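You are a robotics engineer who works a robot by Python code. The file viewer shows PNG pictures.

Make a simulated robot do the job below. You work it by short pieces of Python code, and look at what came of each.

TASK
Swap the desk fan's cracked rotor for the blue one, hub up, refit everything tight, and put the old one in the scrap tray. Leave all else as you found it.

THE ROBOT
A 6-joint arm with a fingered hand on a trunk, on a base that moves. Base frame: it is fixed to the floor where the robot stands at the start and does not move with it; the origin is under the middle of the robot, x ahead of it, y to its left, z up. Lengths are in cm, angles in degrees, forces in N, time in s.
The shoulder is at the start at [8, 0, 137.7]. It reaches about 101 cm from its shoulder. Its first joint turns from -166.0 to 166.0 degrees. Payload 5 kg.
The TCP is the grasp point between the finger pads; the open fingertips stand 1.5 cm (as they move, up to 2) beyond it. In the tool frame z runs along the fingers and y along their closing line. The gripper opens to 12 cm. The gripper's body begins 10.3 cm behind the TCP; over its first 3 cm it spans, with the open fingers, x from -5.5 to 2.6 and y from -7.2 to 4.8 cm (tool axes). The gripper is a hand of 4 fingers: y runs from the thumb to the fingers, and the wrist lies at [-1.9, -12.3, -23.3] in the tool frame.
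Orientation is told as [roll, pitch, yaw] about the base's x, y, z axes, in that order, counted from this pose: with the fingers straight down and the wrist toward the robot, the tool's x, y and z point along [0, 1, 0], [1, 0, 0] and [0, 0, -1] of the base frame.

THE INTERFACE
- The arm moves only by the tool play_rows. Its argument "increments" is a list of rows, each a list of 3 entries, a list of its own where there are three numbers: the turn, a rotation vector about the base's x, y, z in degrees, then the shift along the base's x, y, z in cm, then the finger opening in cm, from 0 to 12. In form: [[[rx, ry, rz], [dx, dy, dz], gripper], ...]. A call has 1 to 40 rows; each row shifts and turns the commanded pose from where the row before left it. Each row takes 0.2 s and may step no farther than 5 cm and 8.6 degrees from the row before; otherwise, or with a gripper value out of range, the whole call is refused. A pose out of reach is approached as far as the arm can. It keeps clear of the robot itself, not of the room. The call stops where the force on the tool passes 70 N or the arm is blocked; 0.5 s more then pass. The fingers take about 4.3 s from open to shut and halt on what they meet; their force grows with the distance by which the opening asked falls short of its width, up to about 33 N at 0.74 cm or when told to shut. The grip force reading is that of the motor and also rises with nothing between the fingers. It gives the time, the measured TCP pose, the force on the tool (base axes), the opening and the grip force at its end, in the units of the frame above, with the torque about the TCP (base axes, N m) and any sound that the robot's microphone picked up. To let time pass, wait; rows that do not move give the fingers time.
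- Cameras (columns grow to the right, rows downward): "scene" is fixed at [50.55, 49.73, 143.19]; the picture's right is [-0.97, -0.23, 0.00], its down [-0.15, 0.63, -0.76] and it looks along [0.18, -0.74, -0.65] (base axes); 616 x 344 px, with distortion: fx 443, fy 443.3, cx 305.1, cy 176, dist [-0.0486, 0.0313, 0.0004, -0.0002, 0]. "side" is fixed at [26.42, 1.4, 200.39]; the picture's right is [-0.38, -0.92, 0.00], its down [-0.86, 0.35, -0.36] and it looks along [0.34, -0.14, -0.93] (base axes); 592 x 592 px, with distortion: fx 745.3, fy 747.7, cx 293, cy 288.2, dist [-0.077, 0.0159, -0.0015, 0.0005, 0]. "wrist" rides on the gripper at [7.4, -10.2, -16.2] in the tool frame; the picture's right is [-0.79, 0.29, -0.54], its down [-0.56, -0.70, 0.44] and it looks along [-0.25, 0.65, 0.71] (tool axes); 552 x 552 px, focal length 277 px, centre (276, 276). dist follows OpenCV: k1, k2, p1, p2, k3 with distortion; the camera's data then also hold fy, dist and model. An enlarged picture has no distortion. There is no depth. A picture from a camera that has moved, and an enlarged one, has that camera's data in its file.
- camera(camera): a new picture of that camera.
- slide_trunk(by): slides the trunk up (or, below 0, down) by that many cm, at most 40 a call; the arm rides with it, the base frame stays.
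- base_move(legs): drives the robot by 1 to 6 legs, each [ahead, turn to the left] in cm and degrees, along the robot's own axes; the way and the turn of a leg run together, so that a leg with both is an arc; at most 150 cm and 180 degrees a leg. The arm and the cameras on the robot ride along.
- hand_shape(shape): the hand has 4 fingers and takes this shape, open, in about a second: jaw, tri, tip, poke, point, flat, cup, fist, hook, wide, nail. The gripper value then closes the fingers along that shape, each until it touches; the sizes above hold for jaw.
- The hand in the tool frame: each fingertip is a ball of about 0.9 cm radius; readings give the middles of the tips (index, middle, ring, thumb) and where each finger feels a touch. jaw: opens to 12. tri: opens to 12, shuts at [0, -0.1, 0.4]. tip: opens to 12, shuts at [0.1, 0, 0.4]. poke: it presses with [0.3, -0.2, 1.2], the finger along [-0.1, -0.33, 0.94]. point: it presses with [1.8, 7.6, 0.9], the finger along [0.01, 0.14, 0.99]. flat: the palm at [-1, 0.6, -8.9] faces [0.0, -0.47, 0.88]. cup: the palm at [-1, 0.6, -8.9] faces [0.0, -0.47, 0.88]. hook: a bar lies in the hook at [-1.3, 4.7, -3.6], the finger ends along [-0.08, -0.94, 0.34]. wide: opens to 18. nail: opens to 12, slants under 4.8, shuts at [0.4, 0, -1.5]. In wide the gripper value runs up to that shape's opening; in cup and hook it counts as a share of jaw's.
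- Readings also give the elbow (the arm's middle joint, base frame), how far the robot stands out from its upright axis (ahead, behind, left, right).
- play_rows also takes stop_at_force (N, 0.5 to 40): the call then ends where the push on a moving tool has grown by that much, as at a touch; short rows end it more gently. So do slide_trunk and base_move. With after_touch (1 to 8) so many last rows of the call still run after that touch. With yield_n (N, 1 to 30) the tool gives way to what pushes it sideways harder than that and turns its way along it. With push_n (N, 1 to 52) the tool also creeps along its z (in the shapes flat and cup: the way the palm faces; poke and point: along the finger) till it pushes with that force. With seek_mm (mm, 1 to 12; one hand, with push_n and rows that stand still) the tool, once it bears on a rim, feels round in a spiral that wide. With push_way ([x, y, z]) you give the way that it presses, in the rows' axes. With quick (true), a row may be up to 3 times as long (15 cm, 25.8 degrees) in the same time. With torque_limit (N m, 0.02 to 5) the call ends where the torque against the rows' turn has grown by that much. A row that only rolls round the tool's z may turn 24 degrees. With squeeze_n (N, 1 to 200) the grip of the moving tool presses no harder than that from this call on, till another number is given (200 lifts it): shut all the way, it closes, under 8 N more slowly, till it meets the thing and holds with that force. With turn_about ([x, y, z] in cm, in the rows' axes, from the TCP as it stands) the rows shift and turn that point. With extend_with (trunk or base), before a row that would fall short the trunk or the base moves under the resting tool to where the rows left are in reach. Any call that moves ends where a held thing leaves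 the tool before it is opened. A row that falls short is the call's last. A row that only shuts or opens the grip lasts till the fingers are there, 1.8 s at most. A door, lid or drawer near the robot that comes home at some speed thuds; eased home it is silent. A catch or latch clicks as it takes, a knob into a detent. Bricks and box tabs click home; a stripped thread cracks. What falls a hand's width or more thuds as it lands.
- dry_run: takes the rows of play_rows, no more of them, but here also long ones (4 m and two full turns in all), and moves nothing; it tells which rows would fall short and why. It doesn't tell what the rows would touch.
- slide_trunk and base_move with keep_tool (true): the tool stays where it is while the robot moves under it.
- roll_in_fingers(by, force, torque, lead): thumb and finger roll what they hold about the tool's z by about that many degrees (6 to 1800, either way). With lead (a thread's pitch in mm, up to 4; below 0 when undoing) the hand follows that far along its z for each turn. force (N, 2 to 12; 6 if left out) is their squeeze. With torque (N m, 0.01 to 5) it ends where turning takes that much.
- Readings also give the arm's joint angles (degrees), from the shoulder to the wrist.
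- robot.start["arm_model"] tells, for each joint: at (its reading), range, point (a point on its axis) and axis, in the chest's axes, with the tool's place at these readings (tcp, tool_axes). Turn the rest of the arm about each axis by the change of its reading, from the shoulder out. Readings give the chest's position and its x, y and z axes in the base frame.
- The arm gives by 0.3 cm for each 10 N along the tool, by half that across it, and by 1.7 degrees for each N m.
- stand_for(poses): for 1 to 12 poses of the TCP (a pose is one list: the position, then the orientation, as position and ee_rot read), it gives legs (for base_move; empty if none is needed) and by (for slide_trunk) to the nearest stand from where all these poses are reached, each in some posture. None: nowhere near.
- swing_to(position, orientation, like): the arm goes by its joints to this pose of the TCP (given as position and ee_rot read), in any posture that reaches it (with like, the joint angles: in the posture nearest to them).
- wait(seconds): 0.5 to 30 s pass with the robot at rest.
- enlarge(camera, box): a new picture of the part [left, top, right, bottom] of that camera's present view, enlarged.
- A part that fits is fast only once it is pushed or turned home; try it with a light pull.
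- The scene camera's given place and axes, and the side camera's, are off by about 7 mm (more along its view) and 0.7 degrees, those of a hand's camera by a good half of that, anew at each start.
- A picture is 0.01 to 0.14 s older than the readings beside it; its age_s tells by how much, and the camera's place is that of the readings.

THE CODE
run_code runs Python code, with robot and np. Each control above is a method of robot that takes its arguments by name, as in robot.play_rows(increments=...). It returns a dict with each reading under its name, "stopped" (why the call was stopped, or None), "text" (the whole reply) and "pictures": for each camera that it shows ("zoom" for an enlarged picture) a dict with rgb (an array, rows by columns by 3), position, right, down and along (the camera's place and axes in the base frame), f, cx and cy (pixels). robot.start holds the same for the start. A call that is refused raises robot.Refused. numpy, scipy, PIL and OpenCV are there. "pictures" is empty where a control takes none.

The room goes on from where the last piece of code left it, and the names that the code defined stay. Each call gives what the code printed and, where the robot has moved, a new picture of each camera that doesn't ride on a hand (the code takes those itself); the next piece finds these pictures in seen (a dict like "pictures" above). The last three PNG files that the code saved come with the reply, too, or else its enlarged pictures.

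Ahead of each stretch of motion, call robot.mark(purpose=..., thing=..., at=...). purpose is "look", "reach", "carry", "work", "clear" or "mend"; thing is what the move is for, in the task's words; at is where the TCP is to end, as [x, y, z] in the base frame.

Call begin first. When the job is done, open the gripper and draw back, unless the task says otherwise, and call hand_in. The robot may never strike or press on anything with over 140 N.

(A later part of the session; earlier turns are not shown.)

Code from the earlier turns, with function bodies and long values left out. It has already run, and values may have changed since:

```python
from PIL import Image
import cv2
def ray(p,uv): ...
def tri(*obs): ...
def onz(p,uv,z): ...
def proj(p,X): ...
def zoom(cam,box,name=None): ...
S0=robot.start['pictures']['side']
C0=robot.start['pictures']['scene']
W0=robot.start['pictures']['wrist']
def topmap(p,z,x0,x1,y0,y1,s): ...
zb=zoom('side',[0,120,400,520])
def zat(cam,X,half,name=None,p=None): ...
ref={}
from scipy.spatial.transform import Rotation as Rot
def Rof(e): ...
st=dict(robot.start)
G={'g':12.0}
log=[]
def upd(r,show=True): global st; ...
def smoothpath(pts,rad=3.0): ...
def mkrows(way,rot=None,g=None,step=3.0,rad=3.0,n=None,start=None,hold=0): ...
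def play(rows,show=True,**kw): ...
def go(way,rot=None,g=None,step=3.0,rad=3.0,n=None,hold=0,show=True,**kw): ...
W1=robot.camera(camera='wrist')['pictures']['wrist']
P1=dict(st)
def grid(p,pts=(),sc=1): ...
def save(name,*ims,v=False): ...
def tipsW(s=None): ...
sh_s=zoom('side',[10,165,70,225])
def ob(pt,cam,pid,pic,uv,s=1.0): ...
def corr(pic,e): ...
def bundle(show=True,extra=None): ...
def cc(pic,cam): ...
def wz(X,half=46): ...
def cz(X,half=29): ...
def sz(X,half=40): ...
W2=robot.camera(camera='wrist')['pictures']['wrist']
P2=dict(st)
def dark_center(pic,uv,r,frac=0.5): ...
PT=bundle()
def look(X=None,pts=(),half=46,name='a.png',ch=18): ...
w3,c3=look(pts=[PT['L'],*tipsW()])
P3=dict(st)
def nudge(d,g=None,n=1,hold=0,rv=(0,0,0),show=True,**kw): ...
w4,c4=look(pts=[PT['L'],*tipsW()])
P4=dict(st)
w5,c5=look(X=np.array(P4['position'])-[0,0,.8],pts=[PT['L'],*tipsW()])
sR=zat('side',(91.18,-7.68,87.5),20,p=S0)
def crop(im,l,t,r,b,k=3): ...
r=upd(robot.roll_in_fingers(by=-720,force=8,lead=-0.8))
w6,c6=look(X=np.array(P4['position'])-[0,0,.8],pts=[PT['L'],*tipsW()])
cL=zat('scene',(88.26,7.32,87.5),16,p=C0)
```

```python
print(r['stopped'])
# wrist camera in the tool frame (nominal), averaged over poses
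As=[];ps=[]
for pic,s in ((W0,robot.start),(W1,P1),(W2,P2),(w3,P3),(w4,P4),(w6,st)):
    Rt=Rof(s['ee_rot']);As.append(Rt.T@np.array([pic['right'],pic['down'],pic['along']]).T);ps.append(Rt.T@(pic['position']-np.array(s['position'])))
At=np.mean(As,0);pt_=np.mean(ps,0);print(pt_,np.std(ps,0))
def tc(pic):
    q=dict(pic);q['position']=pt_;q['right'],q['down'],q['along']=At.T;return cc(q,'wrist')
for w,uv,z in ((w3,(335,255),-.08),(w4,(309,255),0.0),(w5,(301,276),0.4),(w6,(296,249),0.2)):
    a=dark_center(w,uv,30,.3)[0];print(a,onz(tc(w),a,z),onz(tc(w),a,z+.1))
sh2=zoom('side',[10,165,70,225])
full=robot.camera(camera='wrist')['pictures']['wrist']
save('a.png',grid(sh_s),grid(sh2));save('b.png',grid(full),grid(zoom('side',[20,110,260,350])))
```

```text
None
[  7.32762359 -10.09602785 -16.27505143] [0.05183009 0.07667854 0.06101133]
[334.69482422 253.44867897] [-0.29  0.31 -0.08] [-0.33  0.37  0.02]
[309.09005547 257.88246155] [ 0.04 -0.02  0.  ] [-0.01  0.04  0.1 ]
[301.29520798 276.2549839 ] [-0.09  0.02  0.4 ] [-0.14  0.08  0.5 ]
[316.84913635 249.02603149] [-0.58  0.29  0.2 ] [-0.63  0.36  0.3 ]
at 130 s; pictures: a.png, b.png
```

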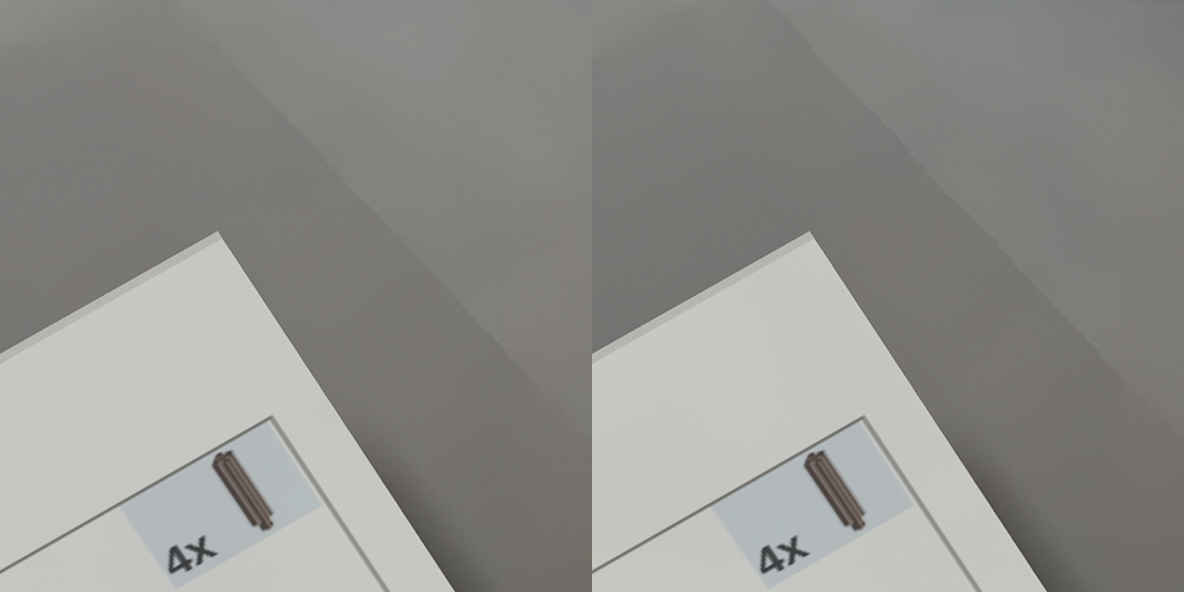

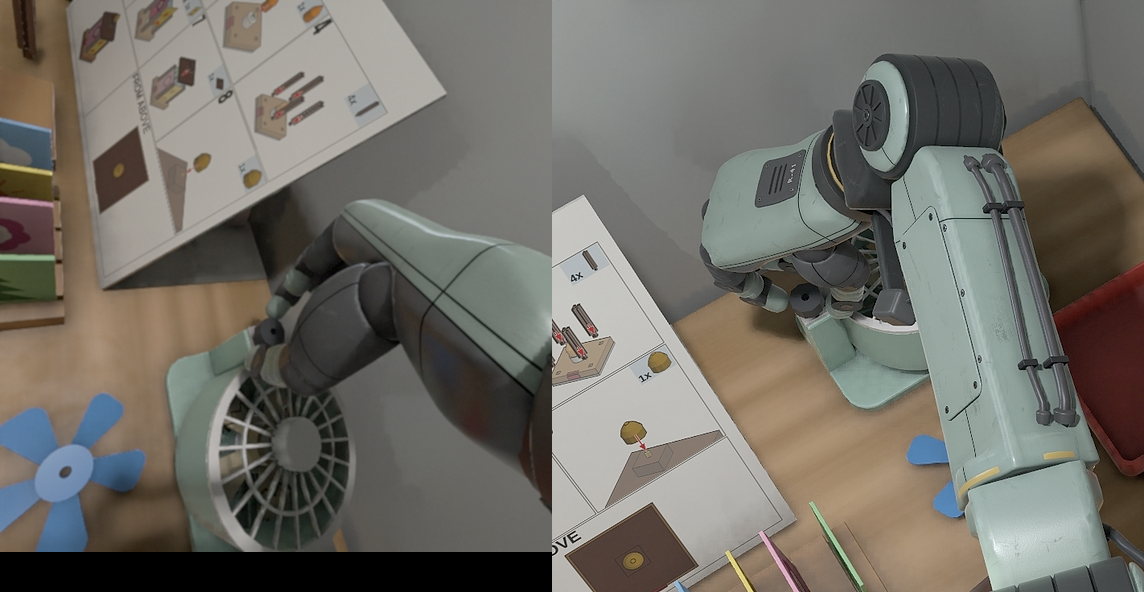

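```python
from scipy.ndimage import map_coordinates
from scipy.optimize import minimize
def ring(X,r,n=48,a0=0,a1=360):
    a=np.radians(np.linspace(a0,a1,n,endpoint=(a1-a0)<360));return np.array(X)+r*np.stack([np.cos(a),np.sin(a),0*a],1)
def findring(pic,X,r,search=25,pol=1,a0=0,a1=360,sig=1.5):
    g=np.log(cv2.GaussianBlur(pic['rgb'].astype(np.float32).mean(2),(0,0),sig)+4)
    gy,gx=np.gradient(g);c=proj(pic,X);U=proj(pic,ring(X,r,48,a0,a1)).T
    t=proj(pic,ring(X,r,48,a0+1,a1+1)).T-U;nrm=np.stack([t[:,1],-t[:,0]],1);nrm/=np.linalg.norm(nrm,axis=1)[:,None]
    nrm*=np.sign(((U-c)*nrm).sum(1))[:,None]
    def sc(D):
        P=U[None]+np.atleast_2d(D)[:,None];co=[P[...,1],P[...,0]]
        v=map_coordinates(gx,co,order=1)*nrm[:,0]+map_coordinates(gy,co,order=1)*nrm[:,1]
        v=np.abs(v) if pol==0 else v*pol
        return (np.sign(v)*np.sqrt(np.abs(v))).mean(1)
    D=np.stack(np.meshgrid(*[np.arange(-search,search+1.)]*2),-1).reshape(-1,2);s=sc(D);d=D[s.argmax()]
    D=d+np.stack(np.meshgrid(*[np.arange(-1,1.01,.1)]*2),-1).reshape(-1,2);s=sc(D)
    return c+D[s.argmax()],float(s.max())
def mark(pic,uvs=(),rings=()):
    im=grid(pic)
    for u,v in uvs: cv2.drawMarker(im,(int(round(u)),int(round(v))),(255,0,0),cv2.MARKER_CROSS,9,1)
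    for X,r in rings:
        for u,v in proj(pic,ring(X,r,36)).T: cv2.circle(im,(int(round(u)),int(round(v))),1,(0,255,0),-1)
    return im
def track(X,r=0.275,name=None,cams='scw',search=30):
    out={};ims=[]
    for k in cams:
        raw={'s':lambda:sz(X,25),'c':lambda:cz(X,16),'w':lambda:wz(X)}[k]()
        p=cc(raw,{'s':'side','c':'scene','w':'wrist'}[k]);uv,q=findring(p,X,r,search);out[k]=(p,uv,q,raw);ims.append(mark(p,[uv]))
    if name: save(name,*ims)
    return out
N=np.array([89.07,6.92,85.96])
o=track(N,name='a.png');print({k:(v[1].round(1),round(v[2],2)) for k,v in o.items()})
N=tri(o['s'][:2],o['c'][:2]);print(N,tri(o['w'][:2],o['c'][:2]));N=N[0]
print('orig',tri(*[(p,findring(p,PT['L'],.275)[0]) for p in (cc(ref['sL'],'side'),cc(ref['cL'],'scene'))]))
print(onz(tc(o['w'][3]),o['w'][1],st['position'][2]-N[2]), Rof(st['ee_rot']).T@(N-st['position']))
```

```text
{'s': (array([299.6, 296.6]), 0.39), 'c': (array([310. , 170.5]), 0.5), 'w': (array([277.9, 266.7]), 0.45)}
(array([89.02,  6.96, 85.99]), [0.01, 0.01]) (array([89.02,  7.  , 86.06]), [0.02, 0.02])
orig (array([89.3 ,  6.95, 85.81]), [0.0, 0.0])
[-0.31  0.14  0.21] [-0.26767742 -0.11028185  0.21351045]
at 130 s; pictures: a.png
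```

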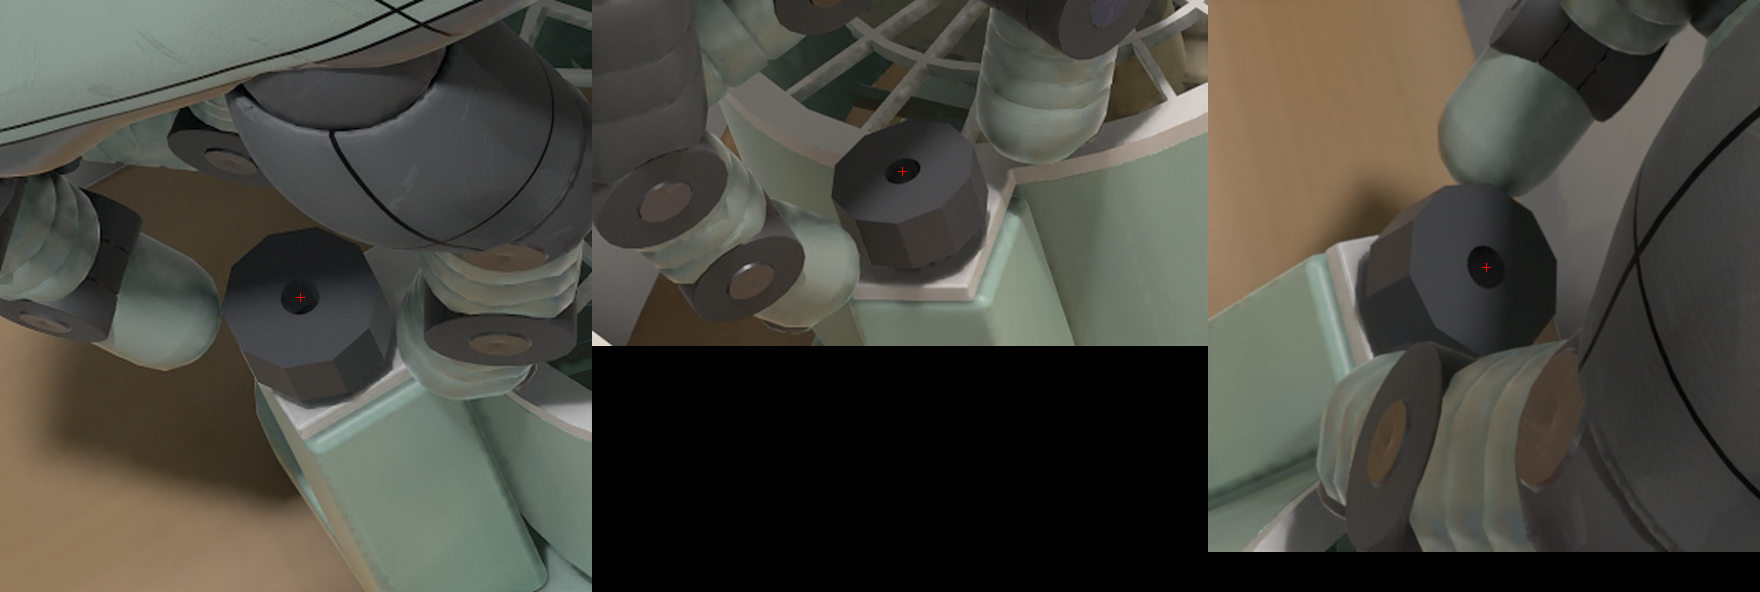

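```python
PC=np.array([0.05,-0.05,0.0])   # pinch centre in the tool frame
def ease(n,k=0.6):
    t=np.linspace(0,1,n+1);return np.diff((1-k)*t+k*(3*t*t-2*t**3))
def swing_rows(yaw,target=None,g=None,rate=14,dz=0,pc=None):
    pc=PC if pc is None else pc
    rv=Rot.from_matrix(Rof([0,0,yaw])@Rof(st['ee_rot']).T).as_rotvec(degrees=True)
    ab=Rof(st['ee_rot'])@pc
    d=np.array([0,0,dz],float) if target is None else np.array(target)-(np.array(st['position'])+ab)
    n=max(2,int(np.ceil(np.linalg.norm(rv)/rate)))
    return rv,d,ab,n
def swing(yaw,target=None,g=None,rate=14,dz=0,level=True,show=False,hold=0,**kw):
    rv,d,ab,n=swing_rows(yaw,target,g,rate,dz);g=G['g'] if g is None else g
    ax=-Rof(st['ee_rot'])[:,2];ang=rv@ax
    rows=[[(ax*ang*e).tolist(),(d*e).tolist(),float(g)] for e in ease(n)]
    if level:
        rem=(Rot.from_rotvec(rv,degrees=True)*Rot.from_rotvec(ax*ang,degrees=True).inv())
        rows[-1][0]=(rem*Rot.from_rotvec(rows[-1][0],degrees=True)).as_rotvec(degrees=True).tolist()
    return play(rows+[[[0,0,0],[0,0,0],float(g)]]*hold,show,turn_about=ab.tolist(),**kw)
def brief(tag=''):
    print(tag,st['t'],st['position'],st['ee_rot'],'F',st.get('mean force',st['ft_force']),'T',st['wrist_torque'],'w',st['width'],st['grasp_force'],st['fingertips'][0],st['fingertips'][3],st['stopped'] or '',*[l for l in st['text'].split('\n') if 'sound' in l or 'heard' in l])
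try:
    swing(-33,N+[0,0,-0.02],g=3.1,rate=12);brief('back')
    o=track(N,name='a.png',cams='cw');print(onz(tc(o['w'][3]),o['w'][1],st['position'][2]-N[2]),o['w'][2])
except robot.Refused as e: print(e)
```

```text
back 131.9 [89.18, 6.82, 85.99] [0.2, 0.0, -33.0] F [0.0, -0.1, -0.1] T [-0.01, 0.02, 0.02] w 2.95 0.1 [0.0, 2.38, 0.54] [0.01, -2.54, 0.46] 
[ 0.05 -0.26  0.  ] 0.2973392137187402
at 132 s; pictures: scene, side, a.png
```

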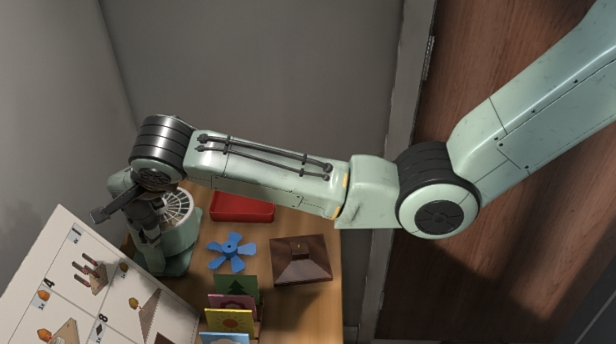

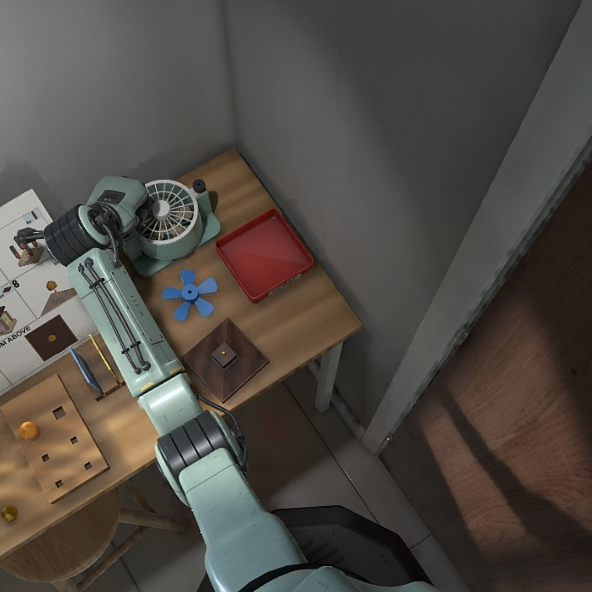

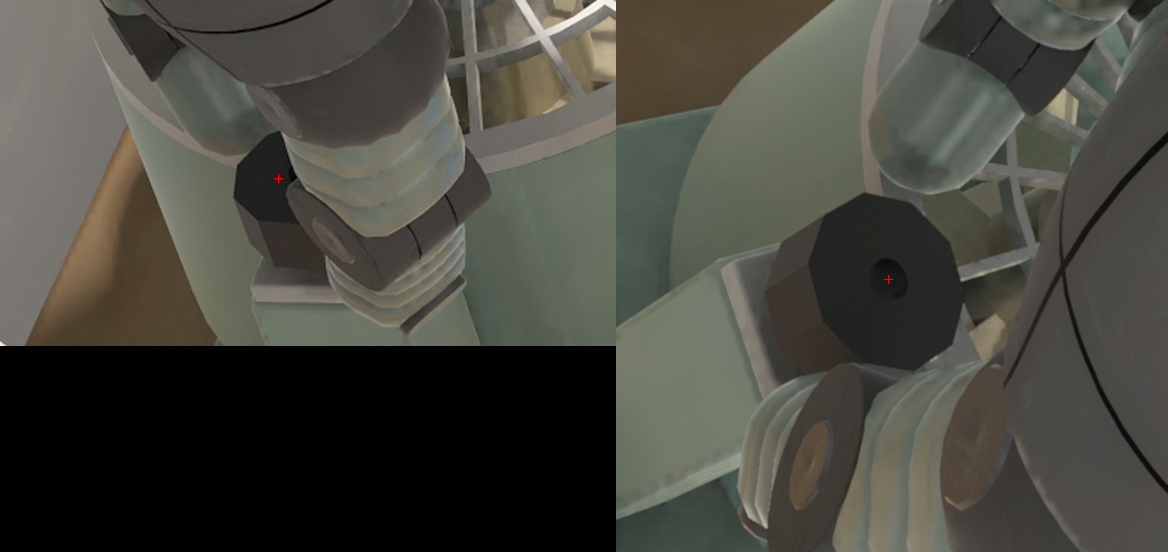

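```python
def grip(off=None,sq=5):
    d=np.zeros(3) if off is None else Rof(st['ee_rot'])@np.array([off[0]-PC[0],off[1]-PC[1],0])
    rows=[[[0,0,0],d.tolist(),0.0]] if np.linalg.norm(d)>0.06 else []
    return play(rows+[[[0,0,0],[0,0,0],0.0]],False,squeeze_n=sq)
grip([0.05,-0.26]);brief('grip')
swing(65,rate=9,dz=0.03,level=False,hold=2);brief('turn')
o=track(N,name='a.png');N1=tri(o['s'][:2],o['c'][:2]);print(N1,onz(tc(o['w'][3]),o['w'][1],st['position'][2]-N1[0][2]))
```

```text
grip 132.8 [89.07, 6.93, 85.9] [0.0, 0.0, -32.9] F [-0.7, -0.6, -0.7] T [0.0, -0.01, -0.05] w 1.88 4.9 [0.05, 1.79, 0.5] [-0.04, -2.02, 0.41] 
turn 135.8 [88.99, 7.1, 85.98] [-0.2, 0.0, 64.9] F [0.7, 0.13, 0.44] T [-0.03, 0.04, 0.0] w 1.68 3.4 [0.05, 1.79, 0.5] [0.02, -1.86, 0.39] 
(array([89.01,  6.96, 86.02]), [0.01, 0.01]) [-0.16  0.08 -0.04]
at 136 s; pictures: scene, side, a.png
```

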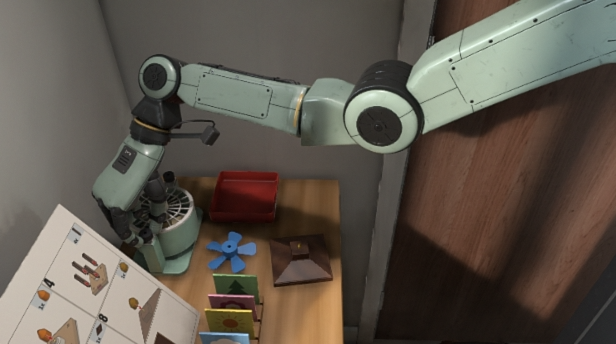

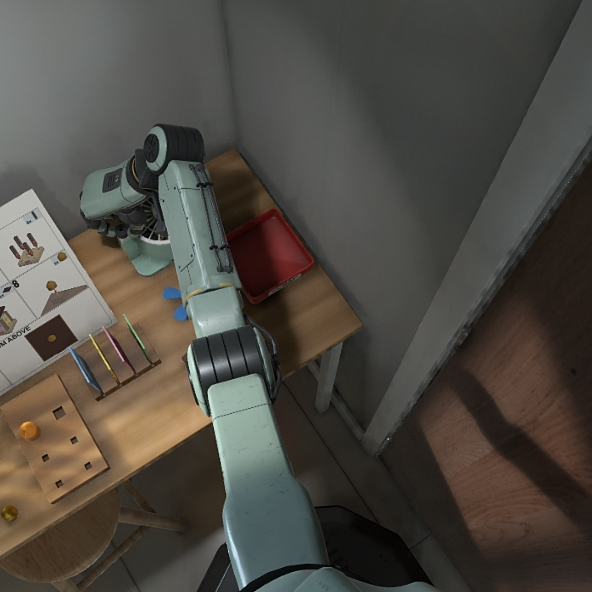

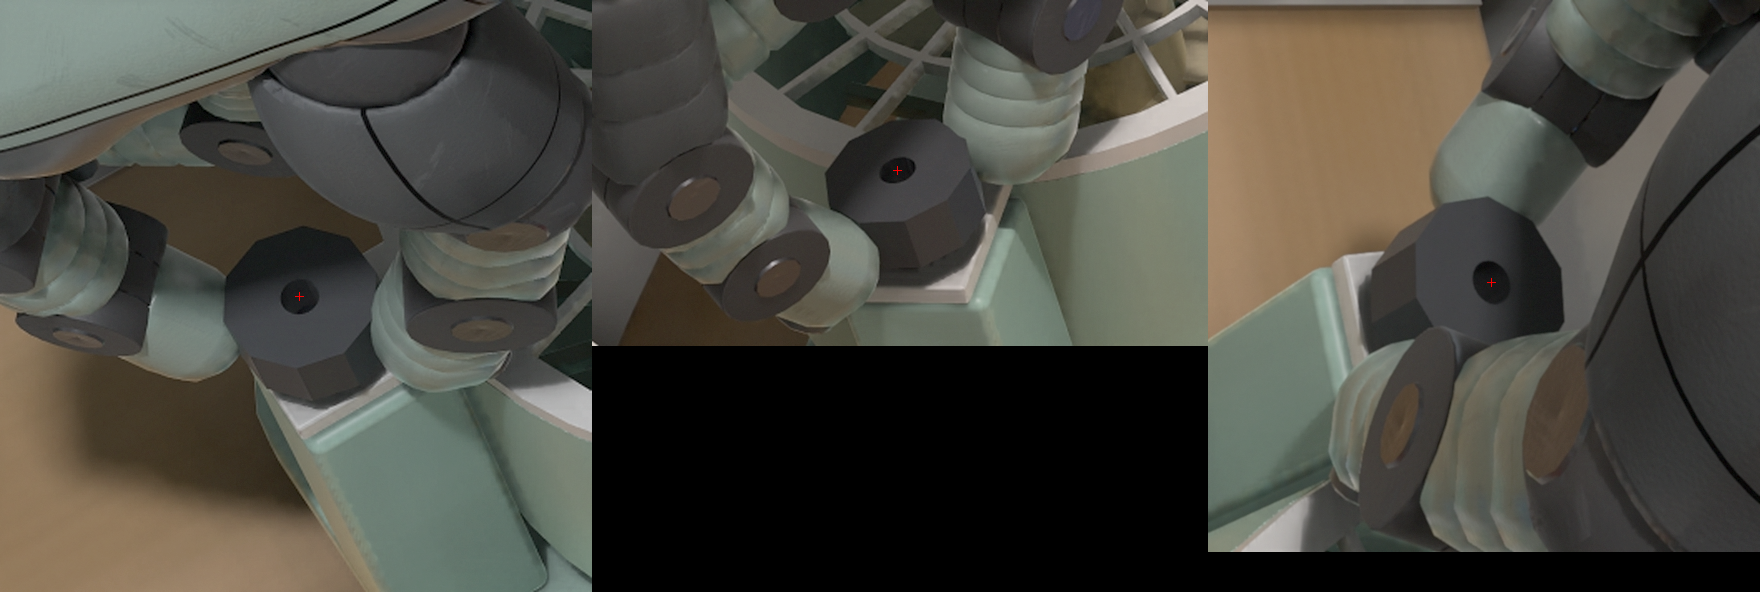

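```python
def tri3(*obs):
    A=np.zeros((3,3));b=np.zeros(3);rs=[]
    for p,uv in obs:
        o,d=ray(p,uv);M=np.eye(3)-np.outer(d,d);A+=M;b+=M@o;rs.append((o,M))
    X=np.linalg.solve(A,b)
    return X,max(float(np.linalg.norm(M@(X-o))) for o,M in rs)
N=tri3(o['s'][:2],o['c'][:2])[0];print(N.round(3))
def release(g=2.9): return play([[[0,0,0],[0,0,0],float(g)]],False)
def intool(N,r=.275,name=None):
    o=track(N,r=r,cams='w',name=name);off=onz(tc(o['w'][3]),o['w'][1],st['position'][2]-N[2])
    return off,o['w'][2]
def strokeL():
    global N,o
    release(2.9);swing(-33,N+[0,0,-0.03],g=2.9,rate=13)
    off,q=intool(N);assert q>0.2 and np.abs(off[:2]).max()<0.5,(off,q)
    grip(off);w0=st['width'];swing(65,rate=9,dz=0.03,level=False);brief('turn')
    o=track(N,name='a.png');N1,e=tri3(o['s'][:2],o['c'][:2]);print('  off',off,'w0',w0,'N',N1.round(3),round(e,3),'rise',round(N1[2]-N[2],3))
    assert e<0.06 and not st['stopped'];d=N1[2]-N[2];N=N1;return d
for i in range(4):
    if strokeL()<0.008: break
```

```text
[89.012  6.961 86.02 ]
turn 143.2 [89.06, 7.04, 85.95] [-0.4, -0.3, 65.4] F [2.2, 0.8, -0.1] T [0.08, -0.01, -0.04] w 1.61 5.1 [0.15, 1.68, 0.55] [-0.03, -1.91, 0.35] 
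  off [ 0.14 -0.09 -0.06] w0 1.67 N [89.012  6.961 86.038] 0.007 rise 0.018
turn 150.4 [89.19, 7.13, 85.89] [-0.1, 0.3, 65.1] F [1.6, 1.5, 3.3] T [0.04, -0.02, -0.01] w 1.29 4.9 [0.18, 1.64, 0.62] [0.0, -1.99, 0.27] 
  off [ 0.09 -0.15 -0.08] w0 2.0 N [88.911  6.928 86.059] 0.004 rise 0.021
turn 157.5 [88.95, 7.09, 86.13] [-0.3, 0.2, 65.2] F [2.1, 1.9, 2.6] T [0.03, -0.04, 0.0] w 1.62 4.8 [0.11, 1.66, 0.47] [0.03, -1.94, 0.31] 
  off [ 0.02 -0.17 -0.03] w0 1.73 N [88.865  6.954 86.055] 0.006 rise -0.004
at 158 s; pictures: scene, side, a.png
```

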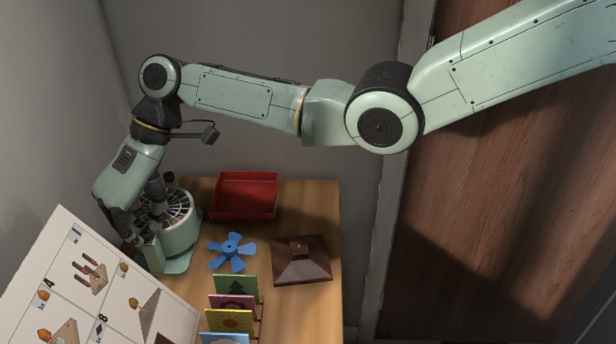

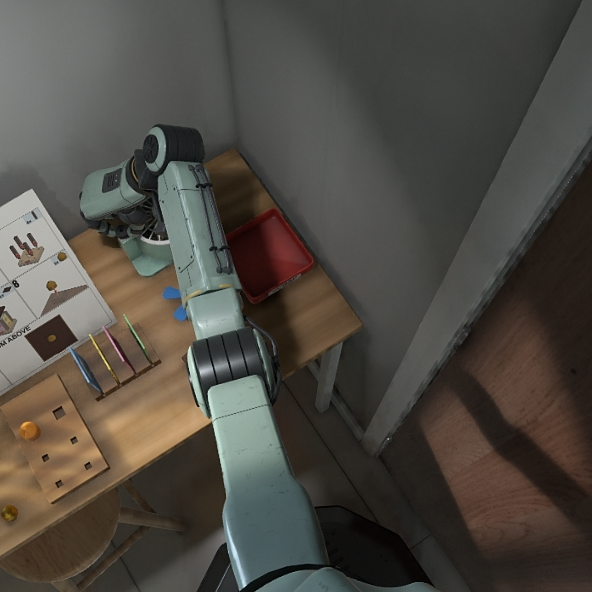

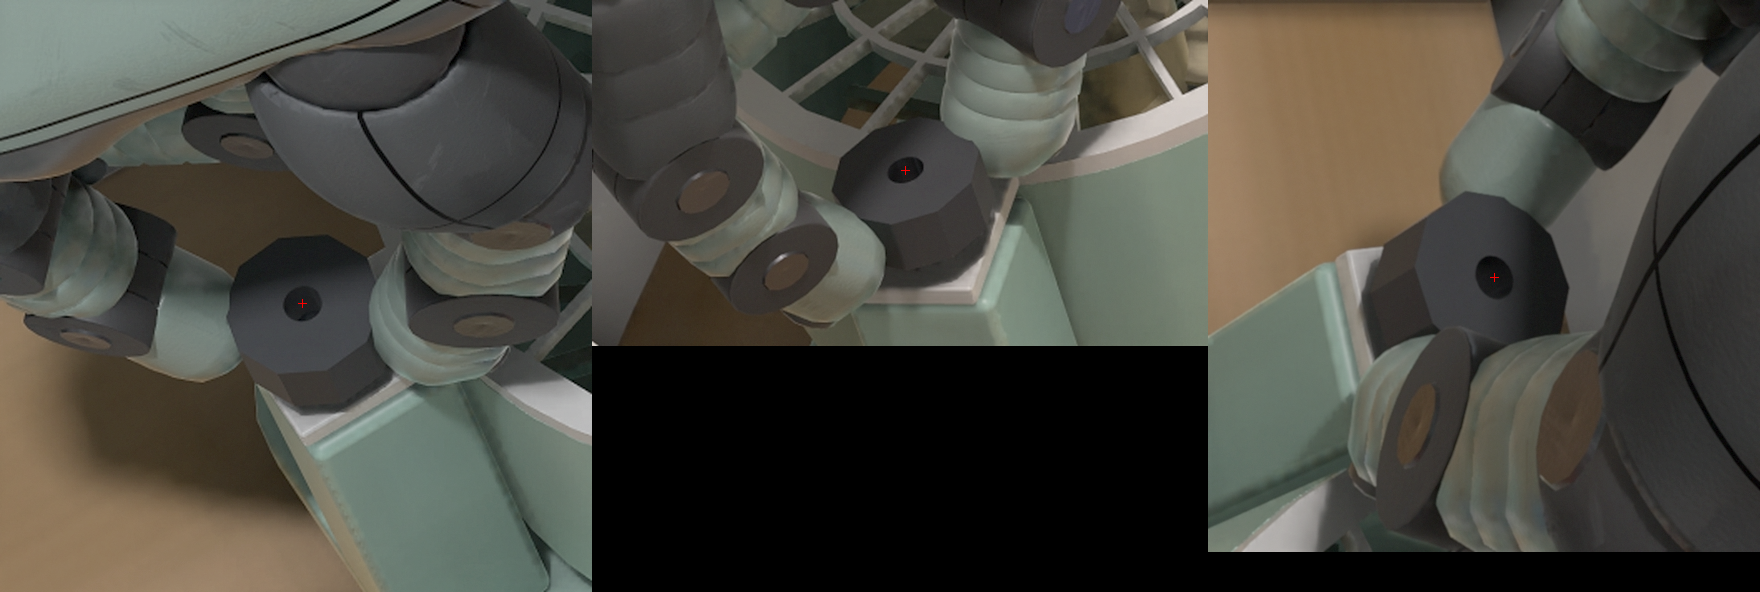

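```python
nudge([0.03,0.03,0.25],n=2,hold=2);brief('pull')
o=track(N,name='a.png');N1,e=tri3(o['s'][:2],o['c'][:2]);print(N1.round(3),e)
```

```text
t: 158.4
position: [88.95, 7.07, 86.26]
ee_rot: [-0.2, 0.3, 65.2]
ft_force: [3.3, 1.2, -0.4]
mean force: [2.93, 1.2, -0.55]
wrist_torque: [-0.03, -0.01, 0.0]
width: 1.61
grasp_force: 5.1
shape: tip
fingertips: [[0.11, 1.82, 0.49], [-1.11, -0.4, -6.67], [-3.29, -0.7, -7.56], [0.03, -1.94, 0.31]]
touch: [[-0.02, 1.14, 0.52], -, -, [0.14, -1.08, 0.29]]
joint angles: [17.5, 44.7, 0.0, 48.8, 34.9, -81.9, -73.4]
joints allow a turn about the tool's z of: [160.0, -10.0]
pull 158.4 [88.95, 7.07, 86.26] [-0.2, 0.3, 65.2] F [2.93, 1.2, -0.55] T [-0.03, -0.01, 0.0] w 1.61 5.1 [0.11, 1.82, 0.49] [0.03, -1.94, 0.31] 
[88.838  6.984 86.119] 0.012577979564026369
at 158 s; pictures: scene, side, a.png
```

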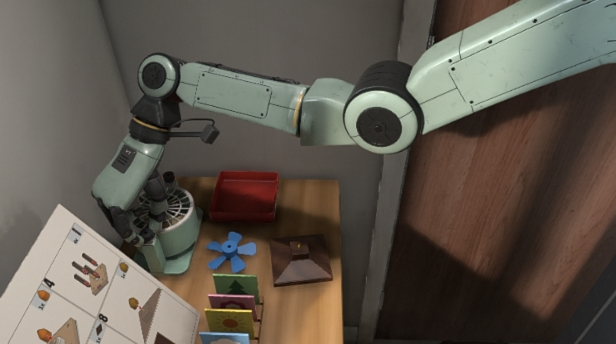

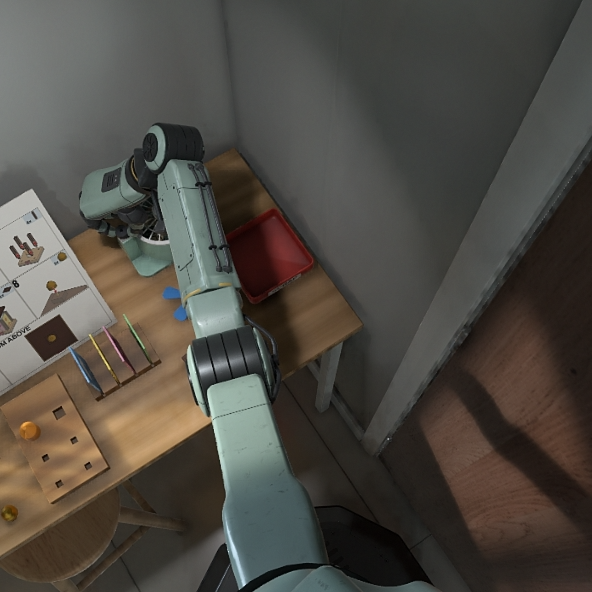

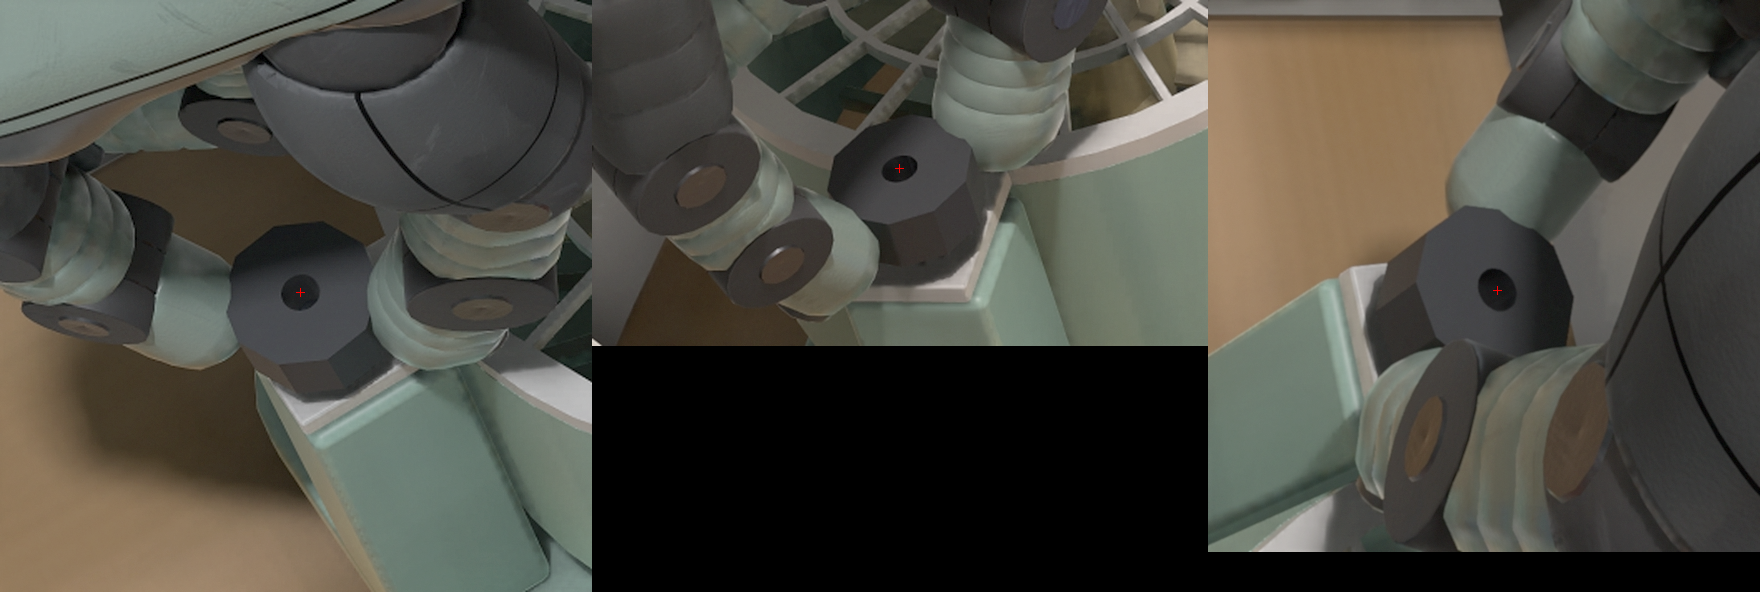

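```python
nudge([0.2,0.08,0.0],n=1,hold=2,show=False);brief('ease')
o=track(N,name='a.png');N1,e=tri3(o['s'][:2],o['c'][:2]);print(N1.round(3),e)
cL=zat('scene',(88.26,7.32,87.5),16,p=C0)
save('b.png',crop(grid(ref['cL']),190,70,420,290),crop(grid(cL),190,70,420,290))
```

```text
ease 159.1 [88.99, 7.06, 86.22] [-0.2, 0.5, 65.2] F [0.31, 0.26, -0.74] T [-0.03, 0.01, 0.0] w 1.61 4.8 [0.03, 1.68, 0.57] [0.03, -1.94, 0.31] 
[88.871  6.98  86.209] 0.011837625525473657
at 159 s; pictures: scene, side, a.png, b.png
```

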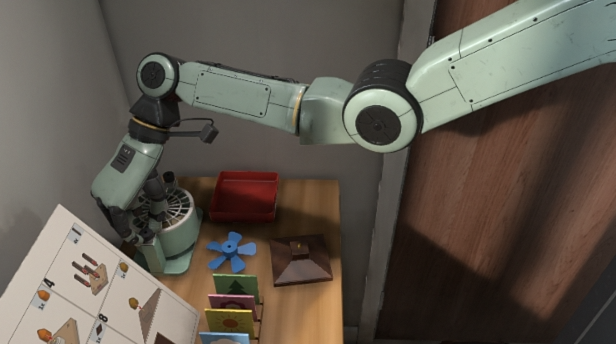

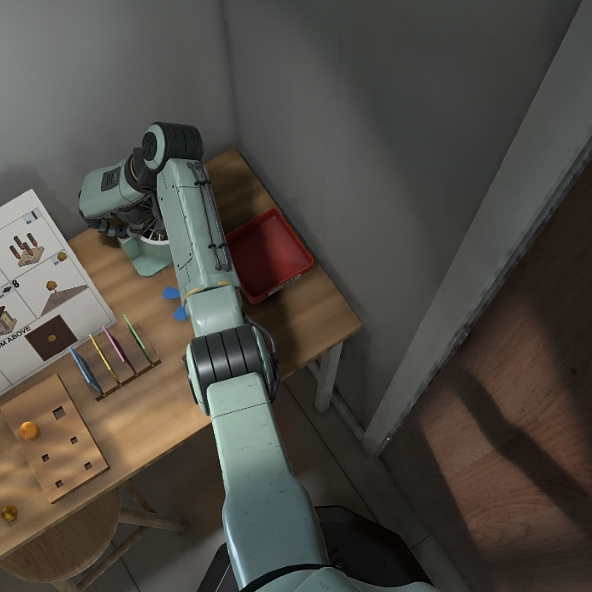

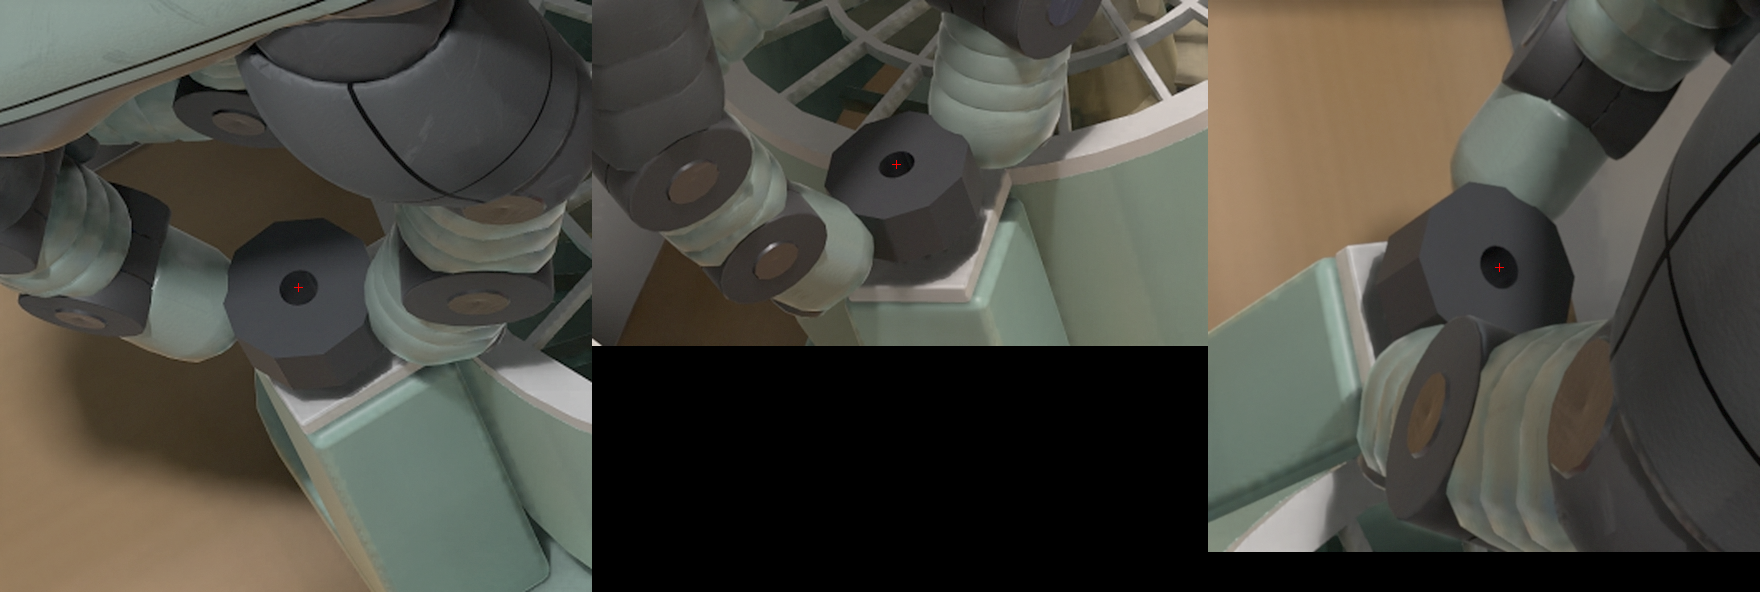

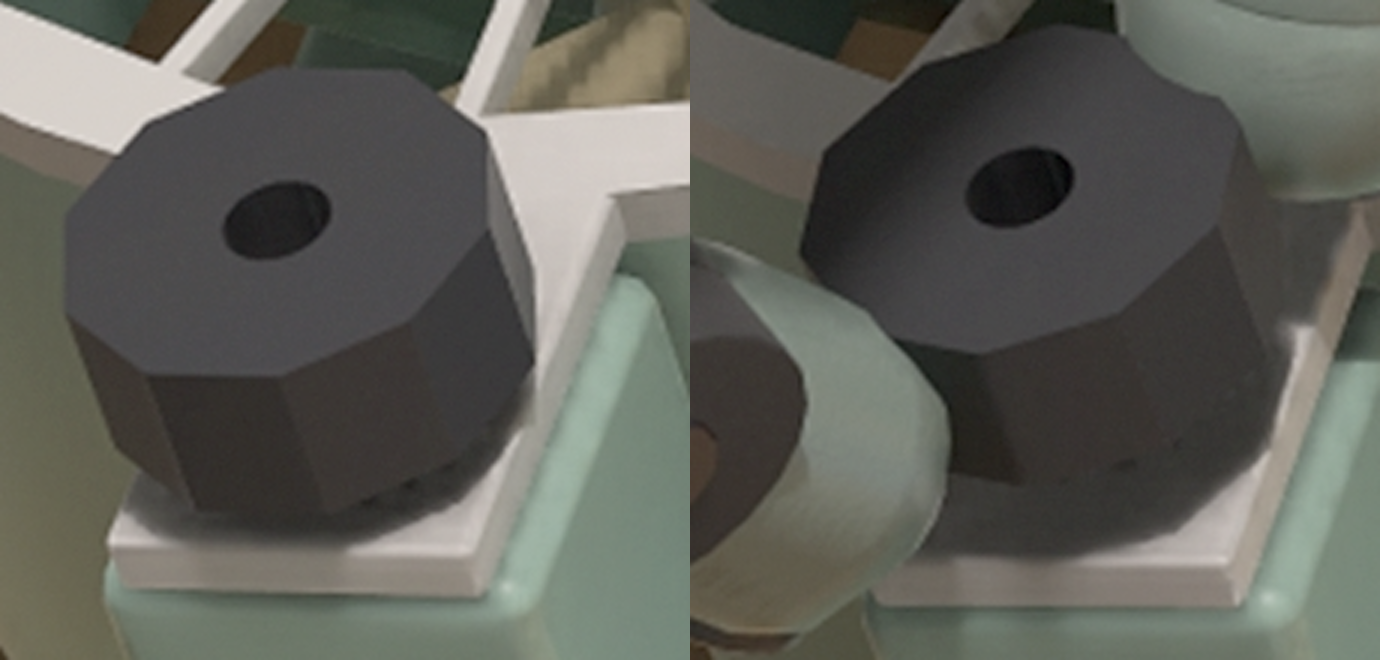

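```python
robot.mark(purpose='carry',thing="fan guard's left thumb nut",at=[65,-12,76.4])
nudge([0.0,0.0,1.8],n=6,hold=0,show=False,stop_at_force=4);brief('lift')
o=track(N1+[0,0,1.8],name='a.png');N2,e=tri3(o['s'][:2],o['c'][:2]);print(N2.round(3),e)
Image.fromarray(topmap(cc(zb,'side'),74.85,45,110,-35,40,12)).save('b.png')
```

```text
lift 160.7 [88.94, 7.11, 87.94] [-0.2, 0.4, 65.2] F [-0.3, 0.1, -0.6] T [0.0, -0.02, 0.01] w 1.61 5.1 [0.03, 1.68, 0.57] [0.03, -1.94, 0.31] 
[88.908  6.947 87.885] 0.005440522465338679
at 161 s; pictures: scene, side, a.png, b.png
```

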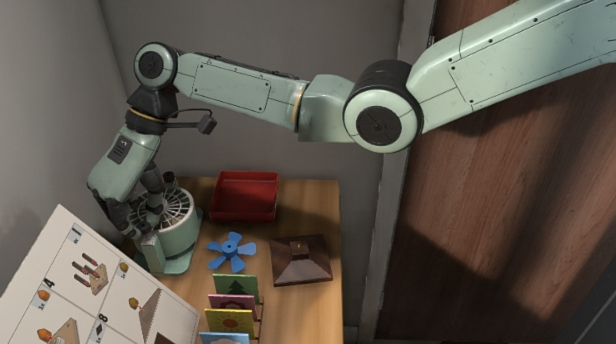

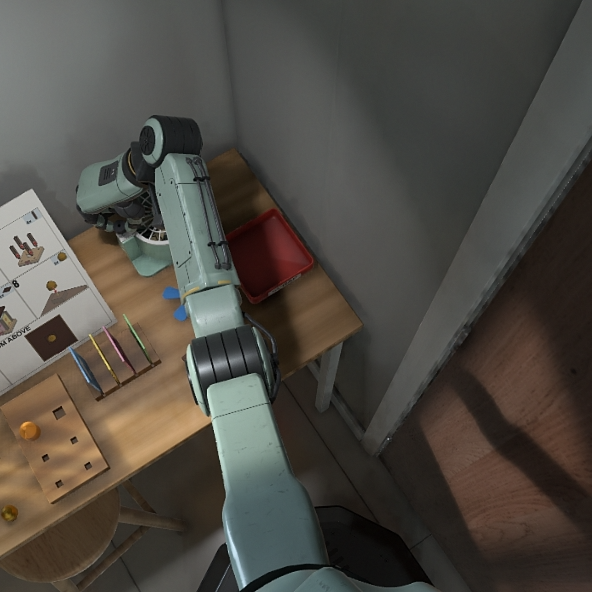

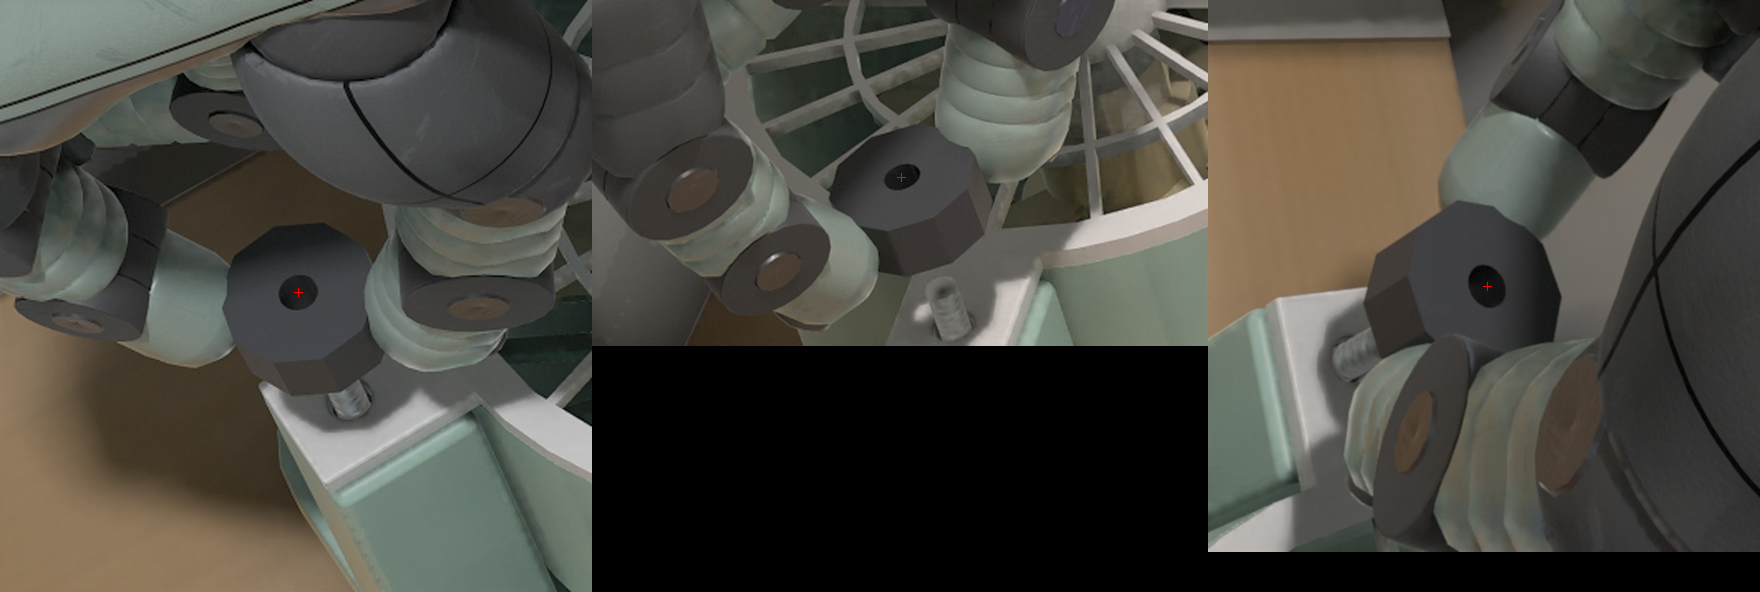

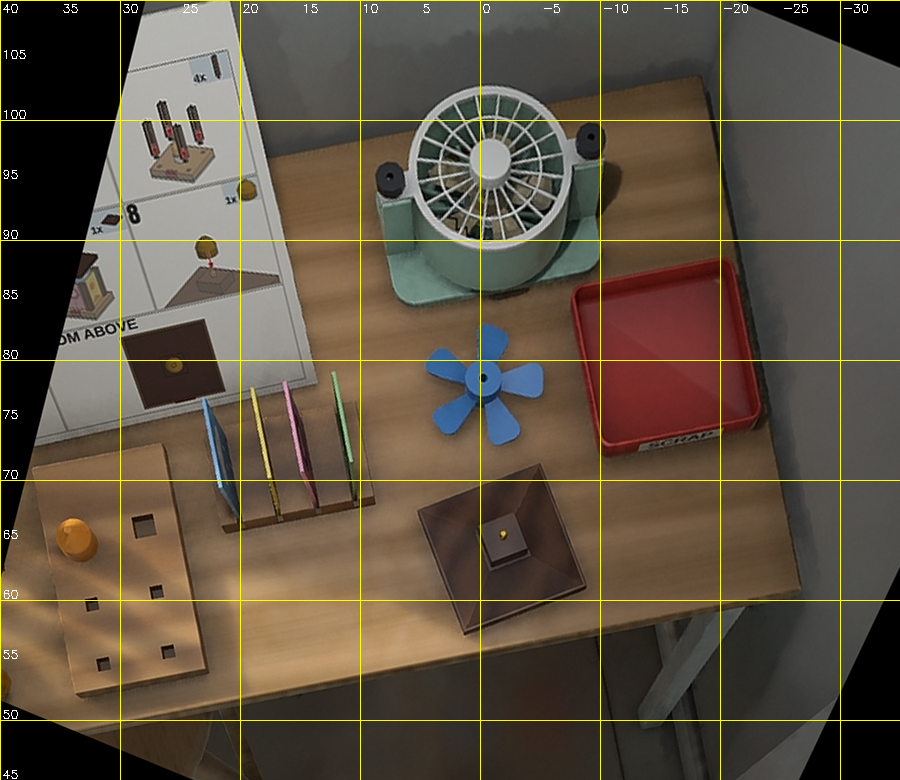

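```python
rows=mkrows([[87.5,6.3,90.5],[67,-11,87],[65.3,-11.8,82],[65.3,-11.8,77.1]],rot=[0,0,0],rad=[2,6,2],step=3.5)
print(robot.dry_run(increments=rows)['text'])
play(rows,False);brief('over')
nudge([0,0,-1.1],n=11,show=False,stop_at_force=2);brief('down')
o=track(np.array(st['position'])+[0,-.1,-.05],name='a.png',cams='cw');N2,e=tri3(o['w'][:2],o['c'][:2]);print(N2.round(3),e)
```

```text
every row is in reach
fingertips at the last pose, as now bent (base frame): [[67.1, -11.8, 76.7], [65.1, -12.9, 83.9], [64.8, -15.1, 84.8], [63.5, -11.9, 76.9]]
over 163.8 [65.71, -11.65, 81.41] [0.2, -0.1, 6.8] F [0.3, -0.7, -0.4] T [-0.01, 0.03, 0.01] w 0.45 0.0 [0.23, 1.13, 0.51] [0.01, -1.43, 0.28] stopped in row 14: the held thing left the tool; the commanded pose is now the measured one heard: thud, thud
down 166.2 [65.69, -11.68, 80.34] [0.0, -0.2, 6.8] F [-0.8, 0.3, -0.2] T [0.03, 0.05, 0.01] w 0.0 3.0 [0.27, 0.6, 0.52] [-0.01, -0.99, 0.41]  heard: thud
[ 65.504 -11.478  81.049] 0.2393063314805745
at 166 s; pictures: scene, side, a.png
```

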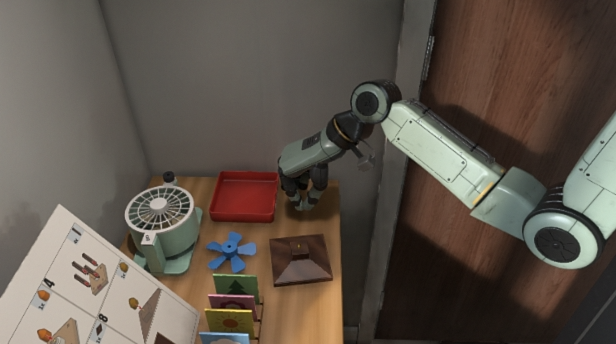

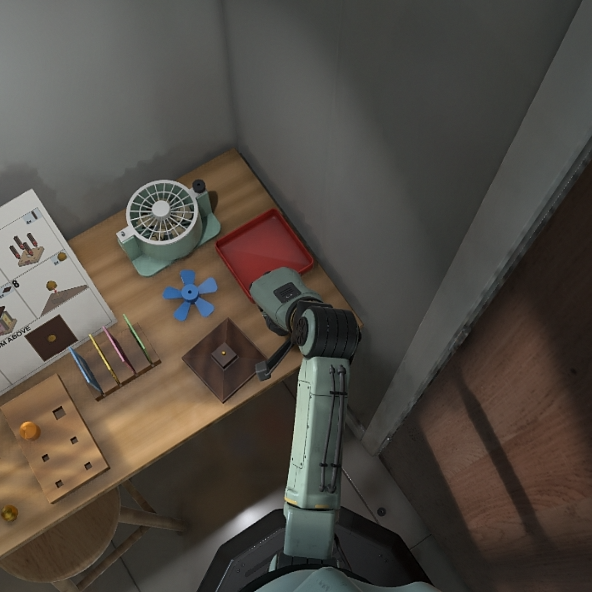

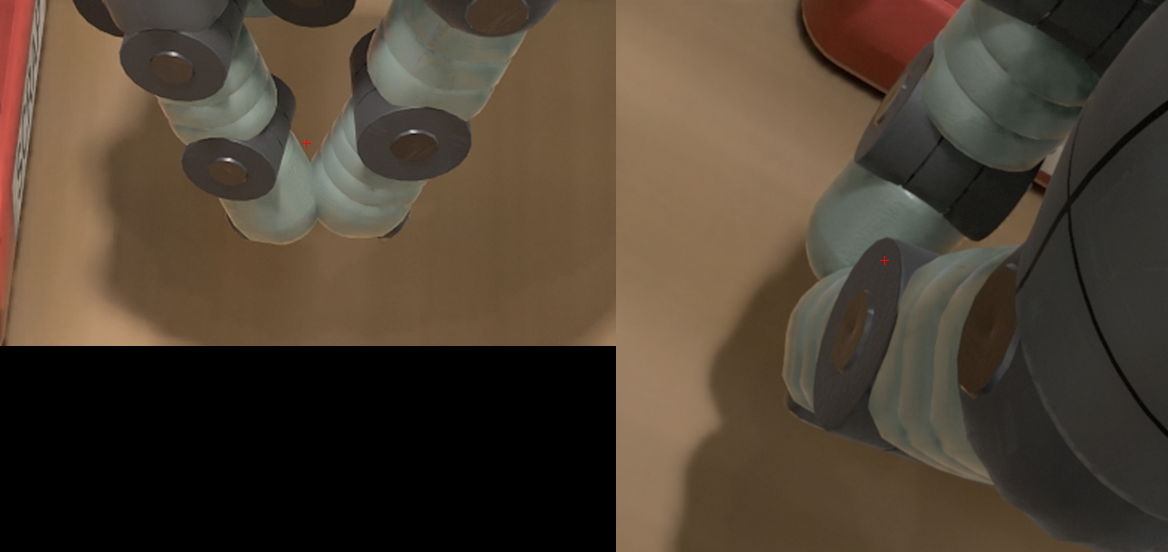

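```python
zf=zoom('side',[356,486,406,536]);zf2=zoom('side',[280,380,490,590])
save('a.png',grid(zf),grid(zf2))
print(onz(cc(S0,'side'),(381,511),1.0))
Sn=robot.camera(camera='side')['pictures']['side']
Image.fromarray(topmap(cc(Sn,'side'),0,-5,75,-50,40,10)).save('b.png')
save('c.png',grid(robot.camera(camera='wrist')['pictures']['wrist']))
```

```text
[ 32.79 -26.45   1.  ]
at 166 s; pictures: a.png, b.png, c.png
```

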